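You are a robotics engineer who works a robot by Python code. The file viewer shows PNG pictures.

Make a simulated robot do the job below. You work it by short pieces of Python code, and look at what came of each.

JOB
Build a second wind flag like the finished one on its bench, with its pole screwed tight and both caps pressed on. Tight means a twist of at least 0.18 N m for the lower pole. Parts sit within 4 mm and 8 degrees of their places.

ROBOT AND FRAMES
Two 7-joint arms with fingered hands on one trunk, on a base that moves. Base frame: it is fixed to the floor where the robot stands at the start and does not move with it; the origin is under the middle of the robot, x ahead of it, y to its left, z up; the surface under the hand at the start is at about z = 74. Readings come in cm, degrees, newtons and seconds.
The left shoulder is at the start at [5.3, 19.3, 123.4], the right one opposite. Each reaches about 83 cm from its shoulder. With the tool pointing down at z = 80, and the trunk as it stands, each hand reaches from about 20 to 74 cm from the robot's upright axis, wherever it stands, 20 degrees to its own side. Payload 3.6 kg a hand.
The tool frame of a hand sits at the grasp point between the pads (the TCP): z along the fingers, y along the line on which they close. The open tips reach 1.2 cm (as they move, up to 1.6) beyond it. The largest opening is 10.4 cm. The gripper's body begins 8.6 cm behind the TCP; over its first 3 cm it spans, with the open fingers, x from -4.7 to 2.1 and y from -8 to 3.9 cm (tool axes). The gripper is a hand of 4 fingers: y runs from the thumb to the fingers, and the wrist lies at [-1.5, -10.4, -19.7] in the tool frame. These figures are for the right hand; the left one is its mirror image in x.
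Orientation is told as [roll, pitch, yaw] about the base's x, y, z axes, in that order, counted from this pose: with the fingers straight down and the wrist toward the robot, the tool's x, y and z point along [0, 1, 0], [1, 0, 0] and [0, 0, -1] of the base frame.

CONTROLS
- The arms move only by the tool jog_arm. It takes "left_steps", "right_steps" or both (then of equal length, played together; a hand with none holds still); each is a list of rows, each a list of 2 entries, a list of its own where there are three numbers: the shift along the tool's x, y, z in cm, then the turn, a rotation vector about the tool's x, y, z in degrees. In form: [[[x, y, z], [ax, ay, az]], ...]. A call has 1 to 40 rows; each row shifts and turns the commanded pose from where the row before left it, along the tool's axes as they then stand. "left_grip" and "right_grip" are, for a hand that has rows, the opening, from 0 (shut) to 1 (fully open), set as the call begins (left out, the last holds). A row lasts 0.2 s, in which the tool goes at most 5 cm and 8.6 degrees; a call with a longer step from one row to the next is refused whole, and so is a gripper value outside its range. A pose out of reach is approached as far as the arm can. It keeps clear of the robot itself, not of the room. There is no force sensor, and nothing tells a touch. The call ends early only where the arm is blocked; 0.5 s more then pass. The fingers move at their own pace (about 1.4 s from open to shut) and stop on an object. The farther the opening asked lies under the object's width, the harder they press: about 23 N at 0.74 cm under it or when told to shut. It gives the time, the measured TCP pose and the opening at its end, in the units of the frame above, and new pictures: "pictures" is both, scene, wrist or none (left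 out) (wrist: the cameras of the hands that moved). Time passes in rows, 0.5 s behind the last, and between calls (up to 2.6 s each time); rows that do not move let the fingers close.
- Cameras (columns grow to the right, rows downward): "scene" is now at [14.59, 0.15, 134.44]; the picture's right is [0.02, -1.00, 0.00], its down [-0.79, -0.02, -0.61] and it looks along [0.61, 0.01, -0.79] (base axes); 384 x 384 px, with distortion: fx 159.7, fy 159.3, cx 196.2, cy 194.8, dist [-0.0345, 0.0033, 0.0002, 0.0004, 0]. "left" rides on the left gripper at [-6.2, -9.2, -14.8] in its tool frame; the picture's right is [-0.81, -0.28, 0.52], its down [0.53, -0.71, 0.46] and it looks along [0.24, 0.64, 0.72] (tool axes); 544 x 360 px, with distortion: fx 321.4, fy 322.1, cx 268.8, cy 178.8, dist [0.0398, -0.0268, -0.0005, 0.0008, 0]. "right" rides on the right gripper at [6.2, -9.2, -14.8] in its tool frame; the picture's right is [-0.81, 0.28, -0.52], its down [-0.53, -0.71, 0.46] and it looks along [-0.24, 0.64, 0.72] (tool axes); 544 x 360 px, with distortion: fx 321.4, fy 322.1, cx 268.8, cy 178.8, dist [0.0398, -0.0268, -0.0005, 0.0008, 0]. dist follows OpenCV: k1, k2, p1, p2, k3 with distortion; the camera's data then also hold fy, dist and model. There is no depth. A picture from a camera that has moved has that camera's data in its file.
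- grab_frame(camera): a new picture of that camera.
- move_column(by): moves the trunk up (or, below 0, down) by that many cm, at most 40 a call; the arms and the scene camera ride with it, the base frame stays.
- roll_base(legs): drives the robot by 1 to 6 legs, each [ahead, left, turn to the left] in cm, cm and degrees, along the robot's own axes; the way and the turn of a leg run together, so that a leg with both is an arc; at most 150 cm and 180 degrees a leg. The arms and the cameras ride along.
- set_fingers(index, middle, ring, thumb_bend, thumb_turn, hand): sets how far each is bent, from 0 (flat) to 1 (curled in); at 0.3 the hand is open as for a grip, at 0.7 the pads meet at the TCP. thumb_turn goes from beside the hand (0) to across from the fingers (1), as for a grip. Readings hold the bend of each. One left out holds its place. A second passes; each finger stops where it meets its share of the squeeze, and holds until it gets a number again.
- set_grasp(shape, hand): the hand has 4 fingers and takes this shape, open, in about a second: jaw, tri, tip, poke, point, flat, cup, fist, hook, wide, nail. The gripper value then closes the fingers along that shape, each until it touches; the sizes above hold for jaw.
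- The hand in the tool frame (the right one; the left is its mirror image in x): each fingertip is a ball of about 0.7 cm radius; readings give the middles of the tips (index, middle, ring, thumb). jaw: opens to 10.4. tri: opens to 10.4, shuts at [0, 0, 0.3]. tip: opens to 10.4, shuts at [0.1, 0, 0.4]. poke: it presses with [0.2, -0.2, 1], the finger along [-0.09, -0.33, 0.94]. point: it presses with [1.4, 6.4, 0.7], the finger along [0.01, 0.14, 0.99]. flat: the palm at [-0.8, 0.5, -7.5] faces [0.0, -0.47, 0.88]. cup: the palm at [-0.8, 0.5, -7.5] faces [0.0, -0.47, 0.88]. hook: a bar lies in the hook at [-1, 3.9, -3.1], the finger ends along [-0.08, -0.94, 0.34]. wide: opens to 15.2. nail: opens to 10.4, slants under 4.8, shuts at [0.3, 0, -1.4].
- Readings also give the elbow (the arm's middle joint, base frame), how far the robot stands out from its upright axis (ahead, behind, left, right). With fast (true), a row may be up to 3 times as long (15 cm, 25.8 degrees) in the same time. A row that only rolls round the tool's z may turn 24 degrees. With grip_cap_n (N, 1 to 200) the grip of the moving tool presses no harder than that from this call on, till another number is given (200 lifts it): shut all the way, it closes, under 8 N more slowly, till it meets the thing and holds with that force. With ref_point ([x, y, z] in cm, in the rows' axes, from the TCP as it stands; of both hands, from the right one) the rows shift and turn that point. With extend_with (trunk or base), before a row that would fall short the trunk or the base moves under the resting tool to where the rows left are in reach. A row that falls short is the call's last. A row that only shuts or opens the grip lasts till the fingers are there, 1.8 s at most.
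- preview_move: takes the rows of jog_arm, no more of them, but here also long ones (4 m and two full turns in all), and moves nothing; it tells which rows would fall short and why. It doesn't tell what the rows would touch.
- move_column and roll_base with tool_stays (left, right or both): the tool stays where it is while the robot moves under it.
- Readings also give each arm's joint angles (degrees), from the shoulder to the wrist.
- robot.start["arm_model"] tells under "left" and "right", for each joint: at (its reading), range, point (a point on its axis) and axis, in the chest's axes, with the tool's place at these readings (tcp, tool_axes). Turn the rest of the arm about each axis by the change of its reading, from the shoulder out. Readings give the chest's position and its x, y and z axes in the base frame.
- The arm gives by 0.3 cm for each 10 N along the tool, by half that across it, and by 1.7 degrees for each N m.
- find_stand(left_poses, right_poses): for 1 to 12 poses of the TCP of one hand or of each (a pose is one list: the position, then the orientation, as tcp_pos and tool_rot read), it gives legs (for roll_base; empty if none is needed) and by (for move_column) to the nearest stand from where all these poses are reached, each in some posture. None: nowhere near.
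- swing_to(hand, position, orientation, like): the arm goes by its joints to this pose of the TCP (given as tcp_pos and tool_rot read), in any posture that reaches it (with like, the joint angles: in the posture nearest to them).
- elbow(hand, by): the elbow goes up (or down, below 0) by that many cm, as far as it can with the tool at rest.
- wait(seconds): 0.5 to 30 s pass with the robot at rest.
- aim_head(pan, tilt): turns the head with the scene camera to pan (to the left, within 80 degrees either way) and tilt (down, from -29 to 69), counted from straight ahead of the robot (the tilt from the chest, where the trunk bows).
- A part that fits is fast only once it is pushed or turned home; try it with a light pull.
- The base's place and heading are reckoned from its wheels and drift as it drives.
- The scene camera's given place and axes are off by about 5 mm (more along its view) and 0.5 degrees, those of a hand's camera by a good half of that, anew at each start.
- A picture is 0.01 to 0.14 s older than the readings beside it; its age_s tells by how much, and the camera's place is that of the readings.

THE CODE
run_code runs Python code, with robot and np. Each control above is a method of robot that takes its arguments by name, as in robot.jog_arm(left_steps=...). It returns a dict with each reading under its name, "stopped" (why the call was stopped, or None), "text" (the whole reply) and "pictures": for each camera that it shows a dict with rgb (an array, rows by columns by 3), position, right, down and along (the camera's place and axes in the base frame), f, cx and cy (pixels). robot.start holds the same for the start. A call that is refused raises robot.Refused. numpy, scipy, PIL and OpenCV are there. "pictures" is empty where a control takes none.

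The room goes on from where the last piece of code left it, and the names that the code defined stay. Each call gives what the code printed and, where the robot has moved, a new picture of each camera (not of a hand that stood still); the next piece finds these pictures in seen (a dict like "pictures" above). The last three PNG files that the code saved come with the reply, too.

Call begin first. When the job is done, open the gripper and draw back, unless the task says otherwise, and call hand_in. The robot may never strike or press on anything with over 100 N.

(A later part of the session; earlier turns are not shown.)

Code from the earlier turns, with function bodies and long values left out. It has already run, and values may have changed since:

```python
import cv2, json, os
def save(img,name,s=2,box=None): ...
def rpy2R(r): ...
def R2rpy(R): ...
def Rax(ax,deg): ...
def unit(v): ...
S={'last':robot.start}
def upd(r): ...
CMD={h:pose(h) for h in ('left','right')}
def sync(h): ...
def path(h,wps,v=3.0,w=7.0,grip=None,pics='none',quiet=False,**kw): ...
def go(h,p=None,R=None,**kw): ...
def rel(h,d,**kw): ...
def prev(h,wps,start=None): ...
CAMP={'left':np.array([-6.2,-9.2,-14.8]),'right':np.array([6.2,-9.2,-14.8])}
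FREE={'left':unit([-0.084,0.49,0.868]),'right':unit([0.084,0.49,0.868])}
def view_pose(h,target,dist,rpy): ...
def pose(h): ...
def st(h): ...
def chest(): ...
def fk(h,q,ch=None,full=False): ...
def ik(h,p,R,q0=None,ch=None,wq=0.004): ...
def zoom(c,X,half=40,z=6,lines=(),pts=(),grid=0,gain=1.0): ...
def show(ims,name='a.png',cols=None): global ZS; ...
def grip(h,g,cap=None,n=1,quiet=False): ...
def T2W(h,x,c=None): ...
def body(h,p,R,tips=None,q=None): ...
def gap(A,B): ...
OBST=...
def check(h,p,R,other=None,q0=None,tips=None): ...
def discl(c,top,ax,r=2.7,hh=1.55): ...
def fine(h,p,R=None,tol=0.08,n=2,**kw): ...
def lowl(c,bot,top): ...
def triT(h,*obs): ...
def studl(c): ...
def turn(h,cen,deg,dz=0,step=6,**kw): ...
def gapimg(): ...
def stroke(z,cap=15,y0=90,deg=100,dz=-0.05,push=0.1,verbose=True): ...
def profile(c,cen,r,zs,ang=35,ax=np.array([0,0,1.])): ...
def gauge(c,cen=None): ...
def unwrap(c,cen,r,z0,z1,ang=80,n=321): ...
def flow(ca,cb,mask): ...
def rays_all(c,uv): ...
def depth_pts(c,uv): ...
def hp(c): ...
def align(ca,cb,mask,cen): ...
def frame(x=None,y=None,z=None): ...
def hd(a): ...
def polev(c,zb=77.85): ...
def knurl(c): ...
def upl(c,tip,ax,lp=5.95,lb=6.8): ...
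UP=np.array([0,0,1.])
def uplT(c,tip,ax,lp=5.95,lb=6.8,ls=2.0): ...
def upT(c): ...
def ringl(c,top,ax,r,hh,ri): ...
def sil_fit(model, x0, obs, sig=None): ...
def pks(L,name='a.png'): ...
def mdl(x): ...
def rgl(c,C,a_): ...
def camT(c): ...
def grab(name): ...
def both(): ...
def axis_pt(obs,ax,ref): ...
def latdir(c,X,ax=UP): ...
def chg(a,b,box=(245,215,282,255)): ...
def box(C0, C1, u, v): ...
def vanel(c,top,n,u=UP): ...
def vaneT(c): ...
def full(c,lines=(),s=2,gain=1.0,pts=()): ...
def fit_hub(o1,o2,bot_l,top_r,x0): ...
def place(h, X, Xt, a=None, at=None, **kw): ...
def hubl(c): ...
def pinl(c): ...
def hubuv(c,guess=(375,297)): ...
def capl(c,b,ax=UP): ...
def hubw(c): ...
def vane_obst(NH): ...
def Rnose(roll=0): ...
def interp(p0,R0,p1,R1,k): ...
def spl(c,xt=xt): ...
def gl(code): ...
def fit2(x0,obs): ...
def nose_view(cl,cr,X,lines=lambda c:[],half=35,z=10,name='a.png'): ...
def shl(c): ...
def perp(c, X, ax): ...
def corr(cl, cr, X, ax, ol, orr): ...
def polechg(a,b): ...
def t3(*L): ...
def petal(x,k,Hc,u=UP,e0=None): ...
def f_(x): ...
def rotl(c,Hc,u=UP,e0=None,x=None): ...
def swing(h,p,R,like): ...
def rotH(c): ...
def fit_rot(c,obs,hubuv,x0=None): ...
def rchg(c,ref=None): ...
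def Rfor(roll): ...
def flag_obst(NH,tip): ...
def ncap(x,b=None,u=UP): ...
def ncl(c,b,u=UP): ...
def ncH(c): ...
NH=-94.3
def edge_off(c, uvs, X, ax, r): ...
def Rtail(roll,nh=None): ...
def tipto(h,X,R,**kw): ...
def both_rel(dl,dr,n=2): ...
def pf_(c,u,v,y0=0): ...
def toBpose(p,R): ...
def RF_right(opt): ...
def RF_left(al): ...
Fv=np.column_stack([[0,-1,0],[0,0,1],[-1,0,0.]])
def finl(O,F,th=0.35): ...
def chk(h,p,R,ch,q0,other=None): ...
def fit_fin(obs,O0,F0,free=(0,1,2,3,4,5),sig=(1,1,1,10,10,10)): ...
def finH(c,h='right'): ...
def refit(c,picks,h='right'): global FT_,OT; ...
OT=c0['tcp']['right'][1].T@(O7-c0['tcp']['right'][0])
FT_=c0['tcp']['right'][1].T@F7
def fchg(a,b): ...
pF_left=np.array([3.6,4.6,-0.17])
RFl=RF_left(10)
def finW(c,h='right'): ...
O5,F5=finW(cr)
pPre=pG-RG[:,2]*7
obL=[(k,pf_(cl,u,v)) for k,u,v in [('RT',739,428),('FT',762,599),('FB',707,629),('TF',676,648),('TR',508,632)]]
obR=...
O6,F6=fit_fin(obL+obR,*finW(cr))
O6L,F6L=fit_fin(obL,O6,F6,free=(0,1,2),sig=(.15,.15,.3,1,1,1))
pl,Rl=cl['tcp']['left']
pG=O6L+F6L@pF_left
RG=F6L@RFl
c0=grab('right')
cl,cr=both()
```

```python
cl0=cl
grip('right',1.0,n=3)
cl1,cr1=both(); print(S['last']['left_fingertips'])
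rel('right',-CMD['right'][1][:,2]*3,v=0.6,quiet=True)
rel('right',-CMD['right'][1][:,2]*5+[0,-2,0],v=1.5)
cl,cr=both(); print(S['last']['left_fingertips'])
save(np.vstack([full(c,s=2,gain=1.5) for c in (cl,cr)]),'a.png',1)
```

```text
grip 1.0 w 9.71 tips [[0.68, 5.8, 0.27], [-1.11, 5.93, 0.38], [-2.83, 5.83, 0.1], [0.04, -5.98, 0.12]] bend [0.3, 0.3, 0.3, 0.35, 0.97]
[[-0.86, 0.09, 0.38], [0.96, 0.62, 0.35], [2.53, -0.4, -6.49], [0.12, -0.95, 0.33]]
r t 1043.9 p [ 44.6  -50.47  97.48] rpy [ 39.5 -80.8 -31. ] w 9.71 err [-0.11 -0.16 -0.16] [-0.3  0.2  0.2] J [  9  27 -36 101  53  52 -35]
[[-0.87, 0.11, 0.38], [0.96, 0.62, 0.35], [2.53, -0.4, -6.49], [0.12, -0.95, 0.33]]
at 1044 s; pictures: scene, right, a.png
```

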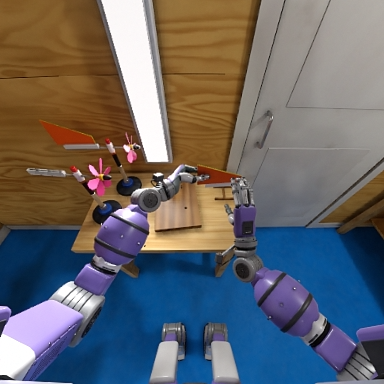

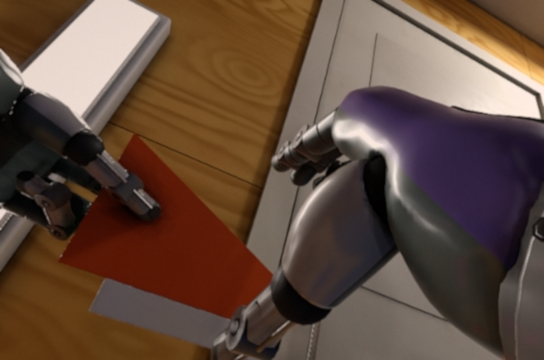

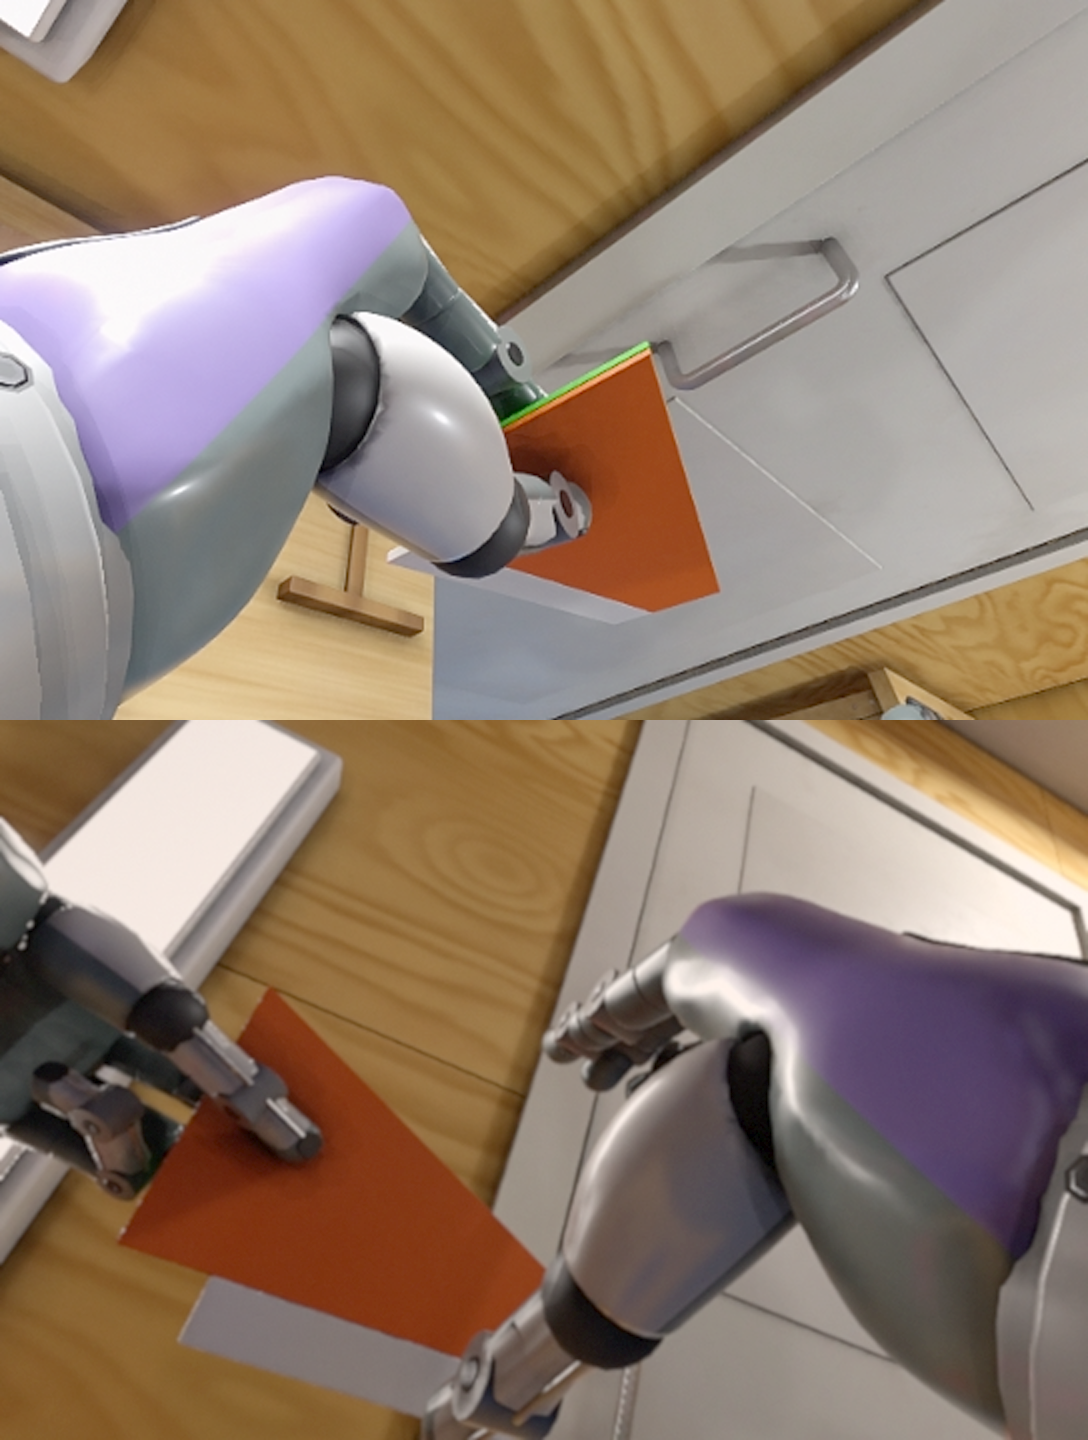

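```python
print(S['last']['left_bend'])
obL=[(k,pf_(cl,u,v)) for k,u,v in [('RT',650,351),('FT',719,591),('FB',654,612),('TF',613,624),('TR',388,559)]]
obR=[(k,pf_(cr,u,v,720)) for k,u,v in [('RT',270,988),('RB',120,1241),('TR0',211,1277),('TR',180,1339)]]
O6,F6=fit_fin(obL+obR,O6L,F6L)
O6,F6=fit_fin(obL,O6,F6,sig=(.3,.3,.3,3,3,3))
pl,Rl=cl['tcp']['left']; OT=Rl.T@(O6-pl); FT_=Rl.T@F6; print(OT,FT_.round(2),F6.T@(pl-O6))
cFin=cl
def fmask(c):
    a=c['rgb'].astype(np.float32); return np.clip((a[...,0]/(a[...,1]+8)-1.5)*200,0,100)
def fchg(a,b):
    A,B=fmask(a),fmask(b); out=[]
    for x0,y0,x1,y1 in ((308,160,345,200),(340,275,378,312)):
        w=np.eye(2,3,dtype=np.float32)
        try: cc,w=cv2.findTransformECC(A[y0:y1,x0:x1],B[y0:y1,x0:x1],w,cv2.MOTION_TRANSLATION,(3,60,1e-5),None,5); out.append((round(float(w[0,2]),1),round(float(w[1,2]),1)))
        except Exception: out.append((99,99))
    return out
for d in ([-4,0,0],[0,0,4],[-3,0,-2]):
    rel('left',d,v=1.5,quiet=True); c=grab('left'); print(fchg(cFin,c),S['last']['left_fingertips'],S['last']['left_bend'])
save(full(c,finH(c,'left'),s=2,gain=1.3),'a.png',1)
```

```text
[0.69, 0.7, 1.0, 0.68, 1.0]
fin fit [ 0.05  0.15 -1.06 11.11 -4.58 -0.3 ] res [-2.1  0.2 -0.6  0.1 -1.5  0.1  0.1  0.1 -1.1  0.2  0.9 -0.9  1.3  0.7  1.6 -2.3  0.5 -0.6]
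fin fit [ 0.04  0.07  0.   -0.03  0.02 -0.09] res [ 0.  -0.   0.2  0.  -0.9  0.   0.7 -0.  -0.   0. ]
[ 5.08  0.78 -2.12] [[-0.16 -0.97  0.2 ]
 [-0.07 -0.19 -0.98]
 [ 0.98 -0.17 -0.04]] [ 2.95  4.7  -0.36]
[(0.9, -7.5), (-1.8, 1.2)] [[-0.91, 0.31, 0.44], [0.96, 0.64, 0.33], [2.53, -0.4, -6.49], [-0.07, -0.95, 0.25]] [0.68, 0.7, 1.0, 0.68, 1.0]
[(1.1, -7.4), (-1.8, 1.2)] [[-0.91, 0.31, 0.44], [0.96, 0.64, 0.33], [2.53, -0.4, -6.49], [-0.07, -0.95, 0.25]] [0.68, 0.7, 1.0, 0.68, 1.0]
[(1.1, -7.5), (-2.0, 1.2)] [[-0.91, 0.31, 0.44], [0.96, 0.64, 0.33], [2.53, -0.4, -6.49], [-0.07, -0.95, 0.25]] [0.68, 0.7, 1.0, 0.68, 1.0]
at 1049 s; pictures: scene, left, a.png
```

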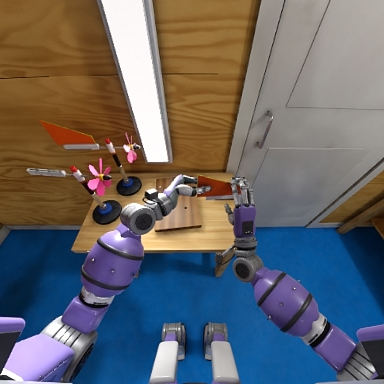

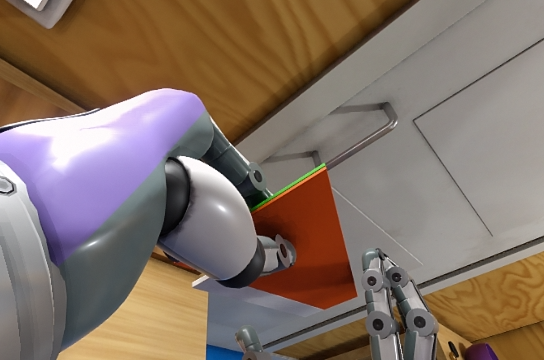

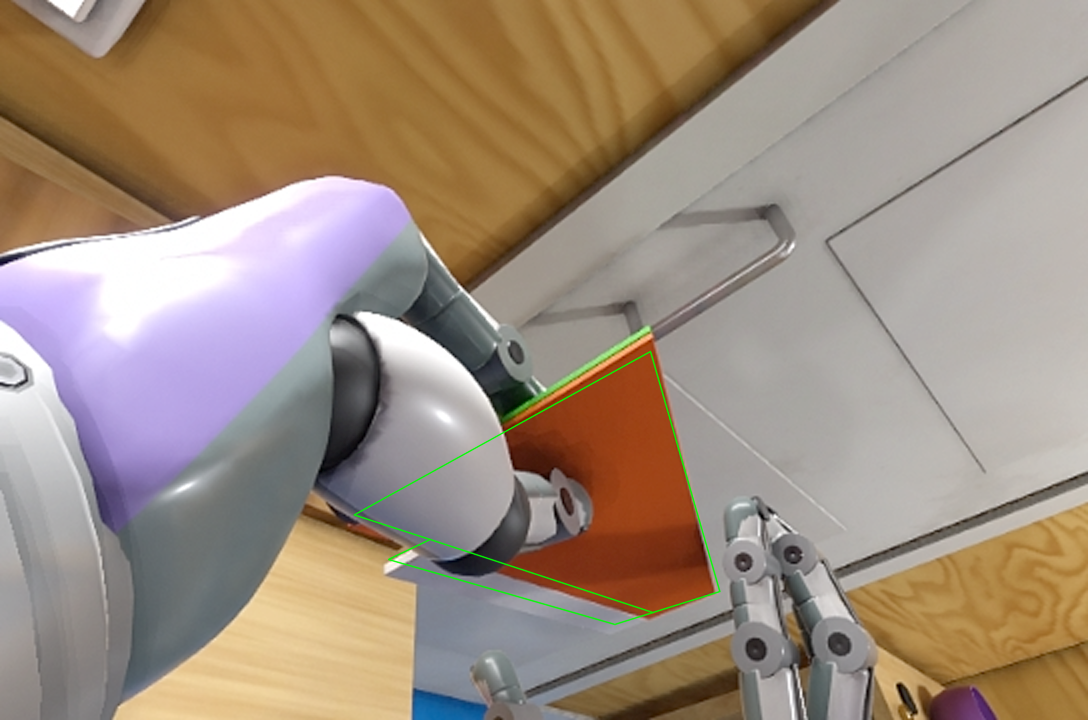

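```python
cl=c
obL=[(k,pf_(cl,u,v)) for k,u,v in [('RT',653,336),('FT',715,594),('FB',649,618),('TR',385,573)]]
O6,F6=fit_fin(obL,*finW(cl,'left'),sig=(.2,.2,.3,5,3,2)); pl,Rl=cl['tcp']['left']; OT=Rl.T@(O6-pl); FT_=Rl.T@F6; cFin=cl
def finpts(p,R):
    P=np.array([[a,b,-.17] for a,b in [(0,0),(0,5),(0,10.2),(4,8.4),(8,6.7),(12,4.9),(15.6,3.3),(15.6,0.5),(15.6,-2.05),(11,-2.05),(7,-2.05),(2.85,-2.05)]])
    return np.c_[(p+R@OT)+P@(R@FT_).T,np.full(len(P),.3)]
def sweep(h,p,R,fin=False):
    q=check(h,p,R); A=body(h,np.array(p,float),R,None,q)
    if fin: A=np.vstack([A,finpts(p,R)])
    print('   sweep',{k:round(float(min(gap(A+[0,d,0,0],OBST[k]) for d in range(0,42,2))),1) for k in ('rotor','vane','pole','model')})
Fc=Rax(UP,5)@Fv; Rc=Fc@FT_.T
for p in ([36,-18,104],[38,-14,108],[35,-14,100]): sweep('left',np.array(p,float),Rc,True)
for p,rpy in (([42,-66,104],[0,-50,20]),([40,-62,100],[0,-60,20])): sweep('right',np.array(p,float),rpy2R(rpy))
```

```text
fin fit [-0.1   0.13  0.37 -4.29  0.37 -1.1 ] res [-0.   0.1  0.1 -0.6 -0.1  0.6 -0.  -0.2]
l [ 36. -18. 104.] q [ -5  21  29 123  96 -62  30] e0.00 other27.6 table26.4 {'model': np.float64(22.7), 'wall': np.float64(35.3), 'base': np.float64(28.7), 'vane': np.float64(12.5), 'pole': np.float64(16.0), 'rotor': np.float64(7.4)}
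   sweep {'rotor': 5.7, 'vane': 11.7, 'pole': 11.5, 'model': 22.7}
l [ 38. -14. 108.] q [  2  26  34 120  98 -68  36] e0.00 other33.3 table30.4 {'model': np.float64(21.5), 'wall': np.float64(33.5), 'base': np.float64(29.7), 'vane': np.float64(11.4), 'pole': np.float64(13.2), 'rotor': np.float64(6.4)}
   sweep {'rotor': 5.3, 'vane': 11.4, 'pole': 10.3, 'model': 21.5}
l [ 35. -14. 100.] q [ -4  19  34 113 100 -69  19] e0.01 other29.6 table22.4 {'model': np.float64(23.2), 'wall': np.float64(36.7), 'base': np.float64(24.8), 'vane': np.float64(12.1), 'pole': np.float64(14.9), 'rotor': np.float64(6.9)}
   sweep {'rotor': 6.1, 'vane': 12.0, 'pole': 12.2, 'model': 23.2}
r [ 42. -66. 104.] q [-29  68  16 129 103  15 -44] e0.02 other20.1 table99.0 {'model': np.float64(52.0), 'wall': np.float64(27.8), 'base': np.float64(68.8), 'vane': np.float64(55.0), 'pole': np.float64(64.9), 'rotor': np.float64(56.6)}
   sweep {'rotor': 17.2, 'vane': 17.5, 'pole': 25.8, 'model': 20.4}
r [ 40. -62. 100.] q [-14  67 -15 124  79  36 -33] e0.01 other15.9 table30.0 {'model': np.float64(49.5), 'wall': np.float64(30.5), 'base': np.float64(63.6), 'vane': np.float64(51.2), 'pole': np.float64(61.3), 'rotor': np.float64(53.0)}
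   sweep {'rotor': 13.6, 'vane': 14.2, 'pole': 22.6, 'model': 20.3}
at 1049 s; pictures: none, as the robot has not moved
```

```python
go('right',[42,-64,99],[0,-65,15],v=2,w=5)
rel('left',[-9.5,3,2],v=1.2,quiet=True)
go('left',[35,-18,103],Rc,v=1.5,w=3)
c=grab('left'); print(fchg(cFin,c),S['last']['left_fingertips'])
p,R=pose('left'); A=np.vstack([body('left',p,R,None,S['last']['left_joint angles']),finpts(p,R)])
mg=min(min(gap(A+[0,d,0,0],OBST[k]) for d in range(0,42,2)) for k in ('rotor','vane','pole')); print(mg); assert mg>5
r=upd(robot.roll_base(legs=[[0,38,0.6]])); print(r['stopped'],r['robot x, y, heading'])
sync('left'); sync('right'); st('left'); st('right'); print(chest()[0])
c=grab('left'); print(fchg(cFin,c),S['last']['left_fingertips'])
```

```text
r t 1053.2 p [ 41.97 -63.98  98.72] rpy [  0.8 -65.2  14.5] w 9.71 err [-0.03  0.02 -0.28] [ 0.4 -0.1  0.2] J [ -8  60 -18 117  72  40 -28]
l t 1059.0 p [ 34.95 -18.05 103.06] rpy [-81.3   7.    8.8] w 0.0 err [-0.05 -0.05  0.06] [ 0.1 -0.   0. ] J [-19  43  20 124 115 -36  18]
[(-0.8, -1.7), (0.3, 0.2)] [[-0.89, 0.28, 0.46], [0.91, 0.62, 0.41], [2.53, -0.4, -6.49], [-0.06, -0.9, 0.22]]
6.530978461016562
None [-0.44, 8.23, 16.2]
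l t 1063.1 p [ 35.14  20.86 103.13] rpy [-81.3   6.9   9.2] w 0.0 err [0. 0. 0.] [0. 0. 0.] J [-19  43  20 124 115 -36  18]
r t 1063.1 p [ 42.22 -25.07  98.65] rpy [ -0.3 -64.9  15.7] w 9.71 err [0. 0. 0.] [0. 0. 0.] J [ -8  60 -18 117  72  40 -29]
[  1.99   0.39 127.31]
[(-2.7, 1.8), (1.5, 0.1)] [[-0.89, 0.28, 0.46], [0.91, 0.62, 0.41], [2.53, -0.4, -6.49], [-0.06, -0.9, 0.22]]
at 1063 s; pictures: scene, right, left
```

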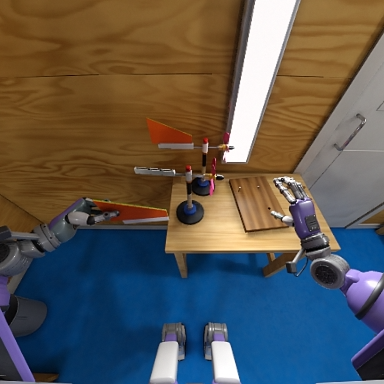

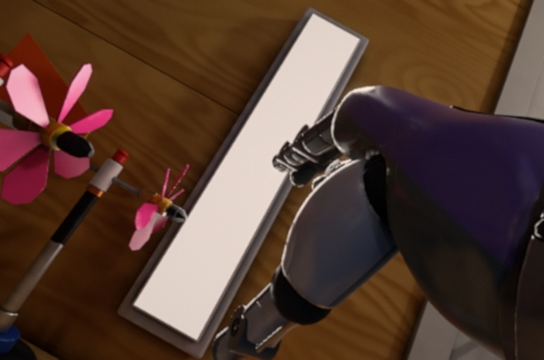

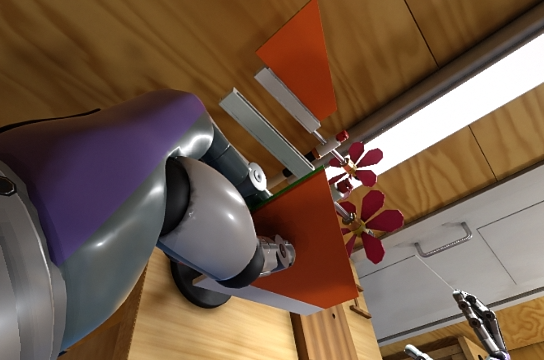

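```python
cl,cr=both()
def barl(O,n,u=UP,L=13.9,wd=1.05,hh=2.05,sw=0.5):
    # O: middle of the top rear edge; n toward the nose
    s_=np.cross(u,n)
    return box(O-u*hh/2,O+n*L-u*hh/2,s_*wd/2,u*hh/2)+[np.array([O+n*a+s_*b for a,b in [(.55,-sw/2),(.55,sw/2),(L-.4,sw/2),(L-.4,-sw/2),(.55,-sw/2)]])]
BT=np.array([53.9,20.83,100.25])
show([zoom(cl,(275,140),70,8,gain=1.4,lines=barl(BT,hd(NH)))])
tgt=np.array([52.8,10,100.5]); res=[]
for C in ([51.3,-10,118],[51,-14,119],[51.5,-6,119],[49,-10,117]):
  C=np.array(C,float); dW=unit(tgt-C)
  for off in ((0,0),(12,0),(0,12),(0,-12),(12,12),(12,-12)):
    fr=unit(FREE['right']+np.array([0.81,-0.28,0.52])*np.tan(np.radians(off[0]))*0.8+np.array([-0.53,-0.71,0.46])*np.tan(np.radians(off[1])))
    for roll in range(0,360,20):
        a1=unit(np.cross(fr,[1,0,0])); A_=np.column_stack([fr,a1,np.cross(fr,a1)]); b1=Rax(dW,roll)@unit(np.cross(dW,UP)); B_=np.column_stack([dW,b1,np.cross(dW,b1)])
        R=B_@A_.T; p=C-R@CAMP['right']
        Bd=body('right',p,R,np.array([[0.6,.7,.4],[-1.1,.7,.4],[-2.7,.8,0],[0,-.8,.3]]))
        g_=min(gap(Bd,OBST[k]) for k in ('rotor','vane','pole','model','wall'))
        if g_<5: continue
        q,e=ik('right',p,R,q0=[40,30,-10,100,60,-70,40])
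        if e<0.05: res.append((round(g_,1),C,off,roll,p.round(1),R2rpy(R).round(0),q.round(0),R))
for r_ in sorted(res,key=lambda t:-t[0])[:14]: print(r_[:7])
```

```text
(np.float64(12.9), array([ 51., -14., 119.]), (12, -12), 180, array([ 53.2,   4.4, 118.9]), array([-74.,  11., 143.]), array([  67.,   12.,  -18.,   93.,   87.,  -86., -127.]))
(np.float64(12.9), array([ 51., -14., 119.]), (12, -12), 200, array([ 57. ,   3.5, 118.2]), array([-64.,  -1., 131.]), array([  70.,   12.,  -20.,   87.,   84.,  -81., -110.]))
(np.float64(12.5), array([ 51., -14., 119.]), (12, 0), 200, array([ 53.7,   4.2, 117.2]), array([-59.,  -3., 141.]), array([  71.,    9.,  -18.,   84.,   88.,  -92., -112.]))
(np.float64(12.2), array([ 51., -14., 119.]), (12, -12), 220, array([ 60.1,   1.9, 116.4]), array([-51., -11., 118.]), array([ 73.,  12., -21.,  81.,  80., -78., -94.]))
(np.float64(11.8), array([ 51., -14., 119.]), (12, 0), 220, array([ 56.9,   3.3, 116.4]), array([-48., -15., 127.]), array([ 73.,   8., -17.,  77.,  85., -88., -97.]))
(np.float64(11.8), array([ 51., -14., 119.]), (0, -12), 200, array([ 57.8,   2.9, 115.8]), array([-58.,   5., 129.]), array([  72.,   14.,  -26.,   87.,   80.,  -81., -108.]))
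(np.float64(11.8), array([ 51., -14., 119.]), (12, 12), 200, array([ 50.4,   4.3, 116.4]), array([-54.,  -7., 150.]), array([  72.,    6.,  -16.,   80.,   92., -103., -111.]))
(np.float64(11.5), array([ 51., -14., 119.]), (12, 12), 220, array([ 53.6,   4.1, 116.5]), array([-45., -20., 136.]), array([ 74.,   5., -14.,  73.,  90., -97., -98.]))
(np.float64(11.3), array([ 51., -14., 119.]), (12, -12), 140, array([ 45.7,   3.7, 117.3]), array([-87.,  40., 161.]), array([106.,  46., -90., 103., 146., -48., 170.]))
(np.float64(10.7), array([ 51., -14., 119.]), (12, 12), 240, array([ 56.6,   3.3, 115.7]), array([-32., -31., 118.]), array([ 74.,   5., -13.,  67.,  87., -91., -84.]))
(np.float64(10.7), array([ 51.5,  -6. , 119. ]), (12, 0), 200, array([ 54.2,  11.5, 113.6]), array([-49.,   3., 141.]), array([  77.,    2.,  -31.,   76.,   79.,  -88., -109.]))
(np.float64(10.7), array([ 51.5,  -6. , 119. ]), (12, 12), 200, array([ 51. ,  11.4, 112.8]), array([-43.,  -2., 149.]), array([  77.,   -1.,  -28.,   72.,   83.,  -98., -109.]))
(np.float64(10.7), array([ 51.5,  -6. , 119. ]), (12, 12), 220, array([ 54.2,  11.3, 112.9]), array([-36., -13., 133.]), array([ 79.,  -2., -25.,  65.,  81., -92., -96.]))
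(np.float64(10.5), array([ 51., -14., 119.]), (12, 0), 240, array([ 59.5,   1.9, 114.7]), array([-34., -24., 110.]), array([ 74.,   9., -17.,  71.,  82., -83., -83.]))
at 1065 s; pictures: a.png
```

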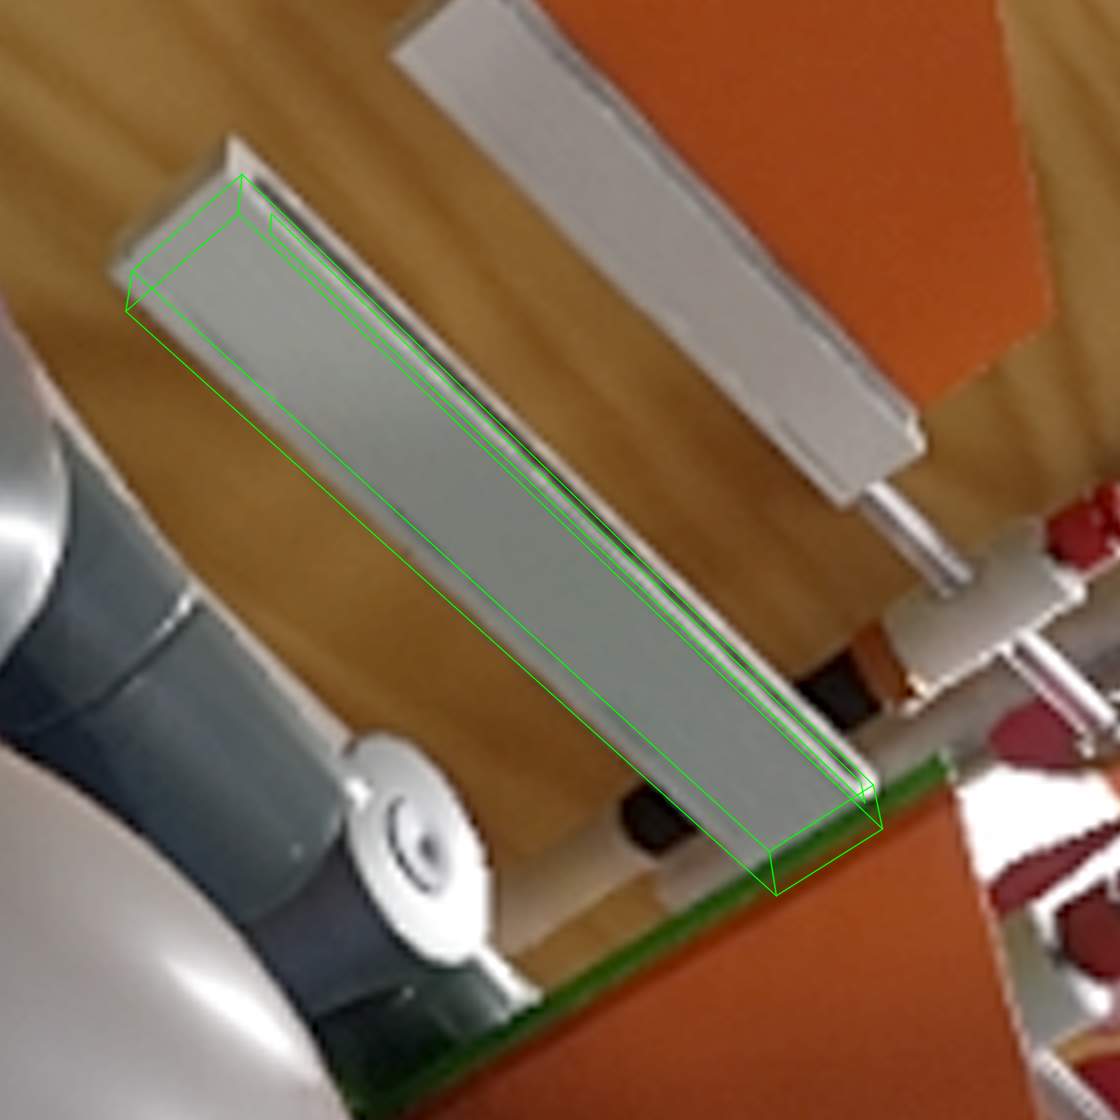

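```python
BT=np.array([54.2,21.1,100.25])
def Fslot(n,u=UP): n=unit(n-u*(n@u)); return np.column_stack([n,u,np.cross(n,u)])
def hand_for(O,F): R=F@FT_.T; return O-R@OT,R
Fs=Fslot(hd(NH)); Ohov=BT+Fs@np.array([-2.3,2.05+2.5,0.175])
p,R=hand_for(Ohov,Fs); check('left',p,R); p1=np.array([37,22,p[2]+1]); check('left',p1,R)
path('left',[(p1,R),(p,R)],v=1.3,w=3)
cl=grab('left'); print(fchg(cFin,cl),S['last']['left_fingertips'])
save(full(cl,finH(cl,'left')+barl(BT,hd(NH)),s=2,gain=1.3),'a.png',1)
best=[r_ for r_ in res if r_[2]==(12,-12) and r_[3]==180 and r_[1][1]==-14][0]; pO,RO,qO=best[4],best[7],best[6]
pI=np.array([45,-20,117.]); qI,e=ik('right',pI,RO,q0=qO); print(qI.round(0),e)
qa=np.array(S['last']['right_joint angles'])
for t in np.linspace(0,1,7):
    q=qa+(qI-qa)*t; check('right',*fk('right',q),q0=q)
check('right',pO,RO,q0=qI)
```

```text
l [ 54.34  20.42 109.47] q [ 40  41  -6  87 106 -58  29] e0.01 other43.2 table99.0 {'model': np.float64(9.1), 'wall': np.float64(16.2), 'base': np.float64(32.6), 'vane': np.float64(7.3), 'pole': np.float64(17.2), 'rotor': np.float64(24.3)}
l [ 37.    22.   110.47] q [-11  55  24 121 124 -45  24] e0.00 other44.3 table99.0 {'model': np.float64(26.1), 'wall': np.float64(33.6), 'base': np.float64(37.1), 'vane': np.float64(15.2), 'pole': np.float64(23.6), 'rotor': np.float64(27.5)}
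l t 1072.2 p [ 54.22  20.45 109.39] rpy [-81.4   7.1  -0.5] w 0.0 err [-0.12  0.03 -0.08] [0.  0.1 0. ] J [ 42  48 -16  87 116 -50  25]
[(-2.3, -5.9), (99, 99)] [[-0.91, 0.39, 0.47], [0.91, 0.62, 0.41], [2.53, -0.4, -6.49], [-0.06, -0.9, 0.22]]
[  50.   33.   11.  101.  110. -107. -134.] 0.002101805485780661
r [ 42.26 -24.98  98.62] q [ -9  60 -18 117  72  40 -29] e0.00 other43.1 table17.4 {'model': np.float64(19.8), 'wall': np.float64(28.9), 'base': np.float64(29.9), 'vane': np.float64(15.6), 'pole': np.float64(24.9), 'rotor': np.float64(16.3)}
r [ 47.69 -25.43  97.73] q [  1  56 -13 114  78  15 -46] e0.00 other41.2 table17.9 {'model': np.float64(14.2), 'wall': np.float64(23.0), 'base': np.float64(30.1), 'vane': np.float64(12.8), 'pole': np.float64(22.8), 'rotor': np.float64(14.7)}
r [ 51.18 -25.05  98.88] q [ 11  51  -8 112  84  -9 -64] e0.00 other38.7 table20.0 {'model': np.float64(10.7), 'wall': np.float64(19.3), 'base': np.float64(31.4), 'vane': np.float64(11.4), 'pole': np.float64(20.6), 'rotor': np.float64(12.3)}
r [ 52.68 -23.7  101.98] q [ 21  47  -3 109  91 -34 -81] e0.00 other36.0 table24.0 {'model': np.float64(9.5), 'wall': np.float64(18.3), 'base': np.float64(31.9), 'vane': np.float64(10.1), 'pole': np.float64(18.6), 'rotor': np.float64(10.1)}
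r [ 52.11 -21.85 106.64] q [ 30  42   2 106  97 -58 -99] e0.00 other34.4 table29.6 {'model': np.float64(12.1), 'wall': np.float64(20.7), 'base': np.float64(33.4), 'vane': np.float64(10.4), 'pole': np.float64(17.3), 'rotor': np.float64(8.9)}
r [ 49.43 -20.31 112.04] q [  40   38    7  104  104  -82 -116] e0.00 other33.8 table35.2 {'model': np.float64(17.5), 'wall': np.float64(21.7), 'base': np.float64(36.8), 'vane': np.float64(14.1), 'pole': np.float64(18.9), 'rotor': np.float64(10.7)}
r [ 45. -20. 117.] q [  50   33   11  101  110 -107 -134] e0.00 other37.0 table40.3 {'model': np.float64(22.0), 'wall': np.float64(24.6), 'base': np.float64(41.4), 'vane': np.float64(19.7), 'pole': np.float64(23.7), 'rotor': np.float64(15.7)}
r [ 53.2   4.4 118.9] q [  66    8  -14   93   83  -90 -127] e0.00 other13.3 table33.3 {'model': np.float64(16.9), 'wall': np.float64(16.5), 'base': np.float64(37.1), 'vane': np.float64(16.7), 'pole': np.float64(14.4), 'rotor': np.float64(12.8)}
at 1072 s; pictures: scene, left, a.png
```

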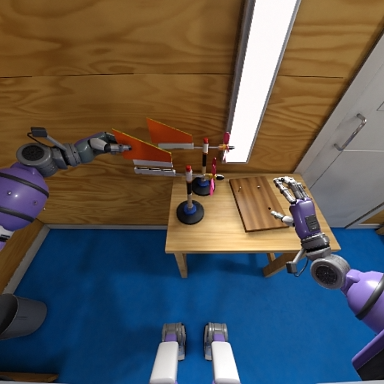

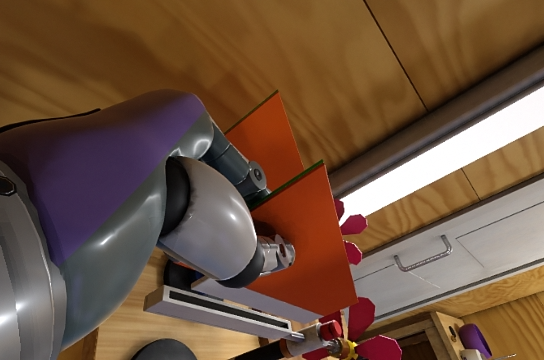

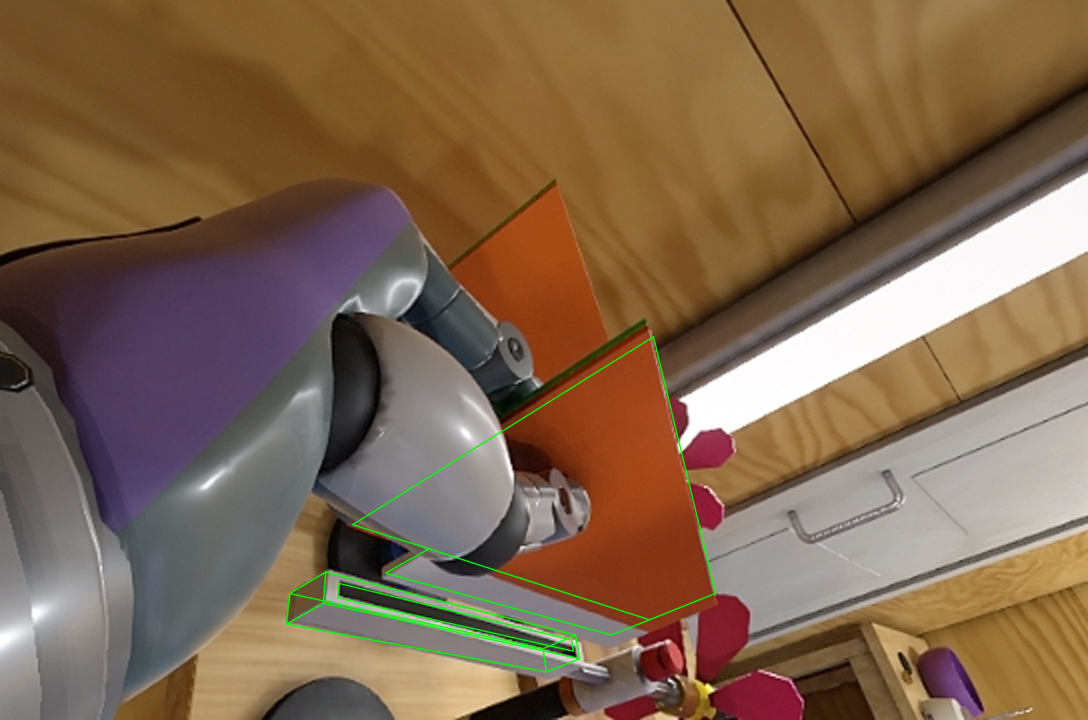

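```python
tgt=np.array([53.4,13.5,101.5])
for rpy,d_ in (([0,-58,15],29),([0,-58,25],30),([0,-50,20],29),([0,-62,10],28)):
    p,R=view_pose('right',tgt,d_,rpy); print(rpy,(p+R@CAMP['right']).round(1)); check('right',p,R)
```

```text
[0, -58, 15] [ 26.1   3.7 102.8]
r [ 44.58   2.2  102.75] q [  27   25  -56  125  122   50 -110] e0.01 other15.7 table22.4 {'model': np.float64(17.4), 'wall': np.float64(25.7), 'base': np.float64(20.0), 'vane': np.float64(8.3), 'pole': np.float64(4.9), 'rotor': np.float64(4.9)}
[0, -58, 25] [ 27.4  -1.4 102.8]
r [ 45.81   0.34 102.79] q [  5  -2 -17 126  27 -22 -29] e0.01 other16.7 table22.4 {'model': np.float64(16.5), 'wall': np.float64(24.2), 'base': np.float64(19.7), 'vane': np.float64(7.4), 'pole': np.float64(4.4), 'rotor': np.float64(3.1)}
[0, -50, 20] [ 27.5   1.5 106.8]
r [ 45.87   1.57 104.33] q [  5 -14 -18 130   6 -37 -23] e0.01 other15.3 table24.7 {'model': np.float64(16.0), 'wall': np.float64(23.7), 'base': np.float64(21.6), 'vane': np.float64(8.2), 'pole': np.float64(5.0), 'rotor': np.float64(4.5)}
[0, -62, 10] [ 26.3   6.3 100.8]
r [ 44.54   3.25 101.97] q [  18   15  -51  120  106   44 -107] e0.01 other15.2 table21.1 {'model': np.float64(17.6), 'wall': np.float64(26.3), 'base': np.float64(18.9), 'vane': np.float64(8.0), 'pole': np.float64(4.7), 'rotor': np.float64(5.2)}
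at 1072 s; pictures: none, as the robot has not moved
```

```python
grip('right',0,cap=8,n=1)
pV,RV=view_pose('right',tgt,31.5,[0,-58,12]); pm=np.array([36,-14,101.])
p_,R_=CMD['right']; q=None
for p,R in interp(p_,R_,pm,RV,2)+interp(pm,RV,pV,RV,3): q=check('right',p,R,q0=q)
prev('right',[(pm,RV),(pV,RV)])
```

```text
grip 0 w 0.0 tips [[0.66, 0.25, 0.42], [-1.07, 0.3, 0.42], [-2.78, 0.44, 0.03], [0.03, -0.66, 0.33]] bend [0.7, 0.71, 0.71, 0.7, 1.0]
r [ 39.11 -19.53  99.83] q [-13  55 -19 130  86  36 -54] e0.00 other40.5 table23.0 {'model': np.float64(22.4), 'wall': np.float64(34.5), 'base': np.float64(30.2), 'vane': np.float64(14.1), 'pole': np.float64(22.6), 'rotor': np.float64(12.9)}
r [ 36. -14. 101.] q [-12  49 -28 140 100  39 -80] e0.00 other36.5 table25.3 {'model': np.float64(24.5), 'wall': np.float64(37.6), 'base': np.float64(29.6), 'vane': np.float64(14.3), 'pole': np.float64(20.2), 'rotor': np.float64(10.5)}
r [ 37.87  -8.68 101.62] q [ -1  39 -37 138 109  40 -98] e0.00 other30.9 table25.0 {'model': np.float64(22.6), 'wall': np.float64(35.9), 'base': np.float64(27.3), 'vane': np.float64(11.6), 'pole': np.float64(15.3), 'rotor': np.float64(6.4)}
r [ 39.74  -3.37 102.24] q [   8   28  -45  135  114   43 -110] e0.00 other25.4 table25.6 {'model': np.float64(21.8), 'wall': np.float64(33.9), 'base': np.float64(25.1), 'vane': np.float64(10.1), 'pole': np.float64(11.1), 'rotor': np.float64(3.9)}
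r [ 41.61   1.95 102.86] q [  14   18  -50  129  116   45 -117] e0.00 other19.9 table26.3 {'model': np.float64(22.3), 'wall': np.float64(31.8), 'base': np.float64(24.0), 'vane': np.float64(9.1), 'pole': np.float64(8.0), 'rotor': np.float64(4.4)}
every row is in reach
right fingertips at the last pose, as now bent (base frame): [[39.5, 22.6, 103.1], [40.3, 21.1, 103.0], [40.8, 19.5, 103.3], [39.2, 21.8, 102.2]]
at 1078 s; pictures: scene, right
```

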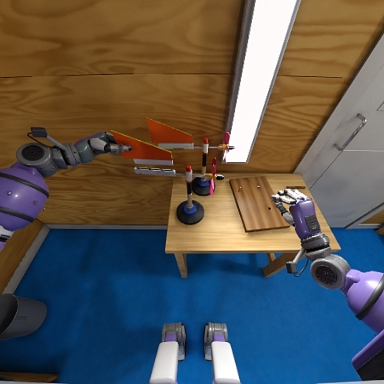

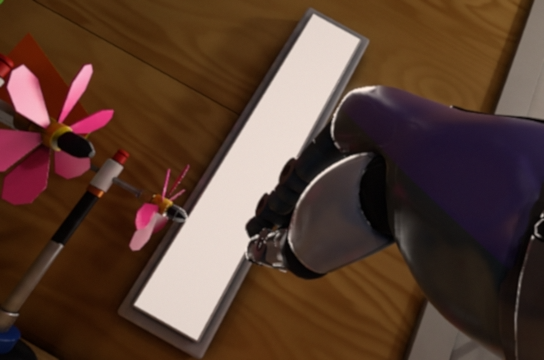

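```python
pV2=pV+[-1.2,2.5,0.5]; pm=np.array([36.5,-14,102.]); pm2=np.array([37,-2,103.])
check('right',pm2,RV); check('right',pV2,RV)
path('right',[(pm,RV),(pm2,RV),(pV2,RV)],v=2,w=5)
cl,cr=both(); print(S['last']['left_fingertips'])
show([zoom(cr,tgt+[0,0,2.5],110,6,gain=1.4)],'a.png')
show([zoom(cl,(245,265),110,6,gain=1.4)],'b.png')
```

```text
r [ 37.  -2. 103.] q [   9   30  -52  138  110   49 -110] e0.01 other25.5 table27.3 {'model': np.float64(24.9), 'wall': np.float64(36.5), 'base': np.float64(26.8), 'vane': np.float64(13.1), 'pole': np.float64(13.3), 'rotor': np.float64(6.7)}
r [ 40.41   4.45 103.36] q [  18   17  -57  128  114   52 -116] e0.01 other18.5 table26.8 {'model': np.float64(23.5), 'wall': np.float64(33.0), 'base': np.float64(24.9), 'vane': np.float64(10.6), 'pole': np.float64(9.1), 'rotor': np.float64(7.1)}
r t 1082.9 p [ 40.61   4.46 103.47] rpy [  0.2 -58.1  12.2] w 0.0 err [0.19 0.   0.11] [ 0.1 -0.1  0.4] J [  11   12  -50  128  114   43 -121]
[[-0.97, 0.29, 0.43], [0.91, 0.62, 0.41], [2.53, -0.4, -6.49], [0.16, -1.05, 0.27]]
at 1083 s; pictures: scene, right, a.png, b.png
```

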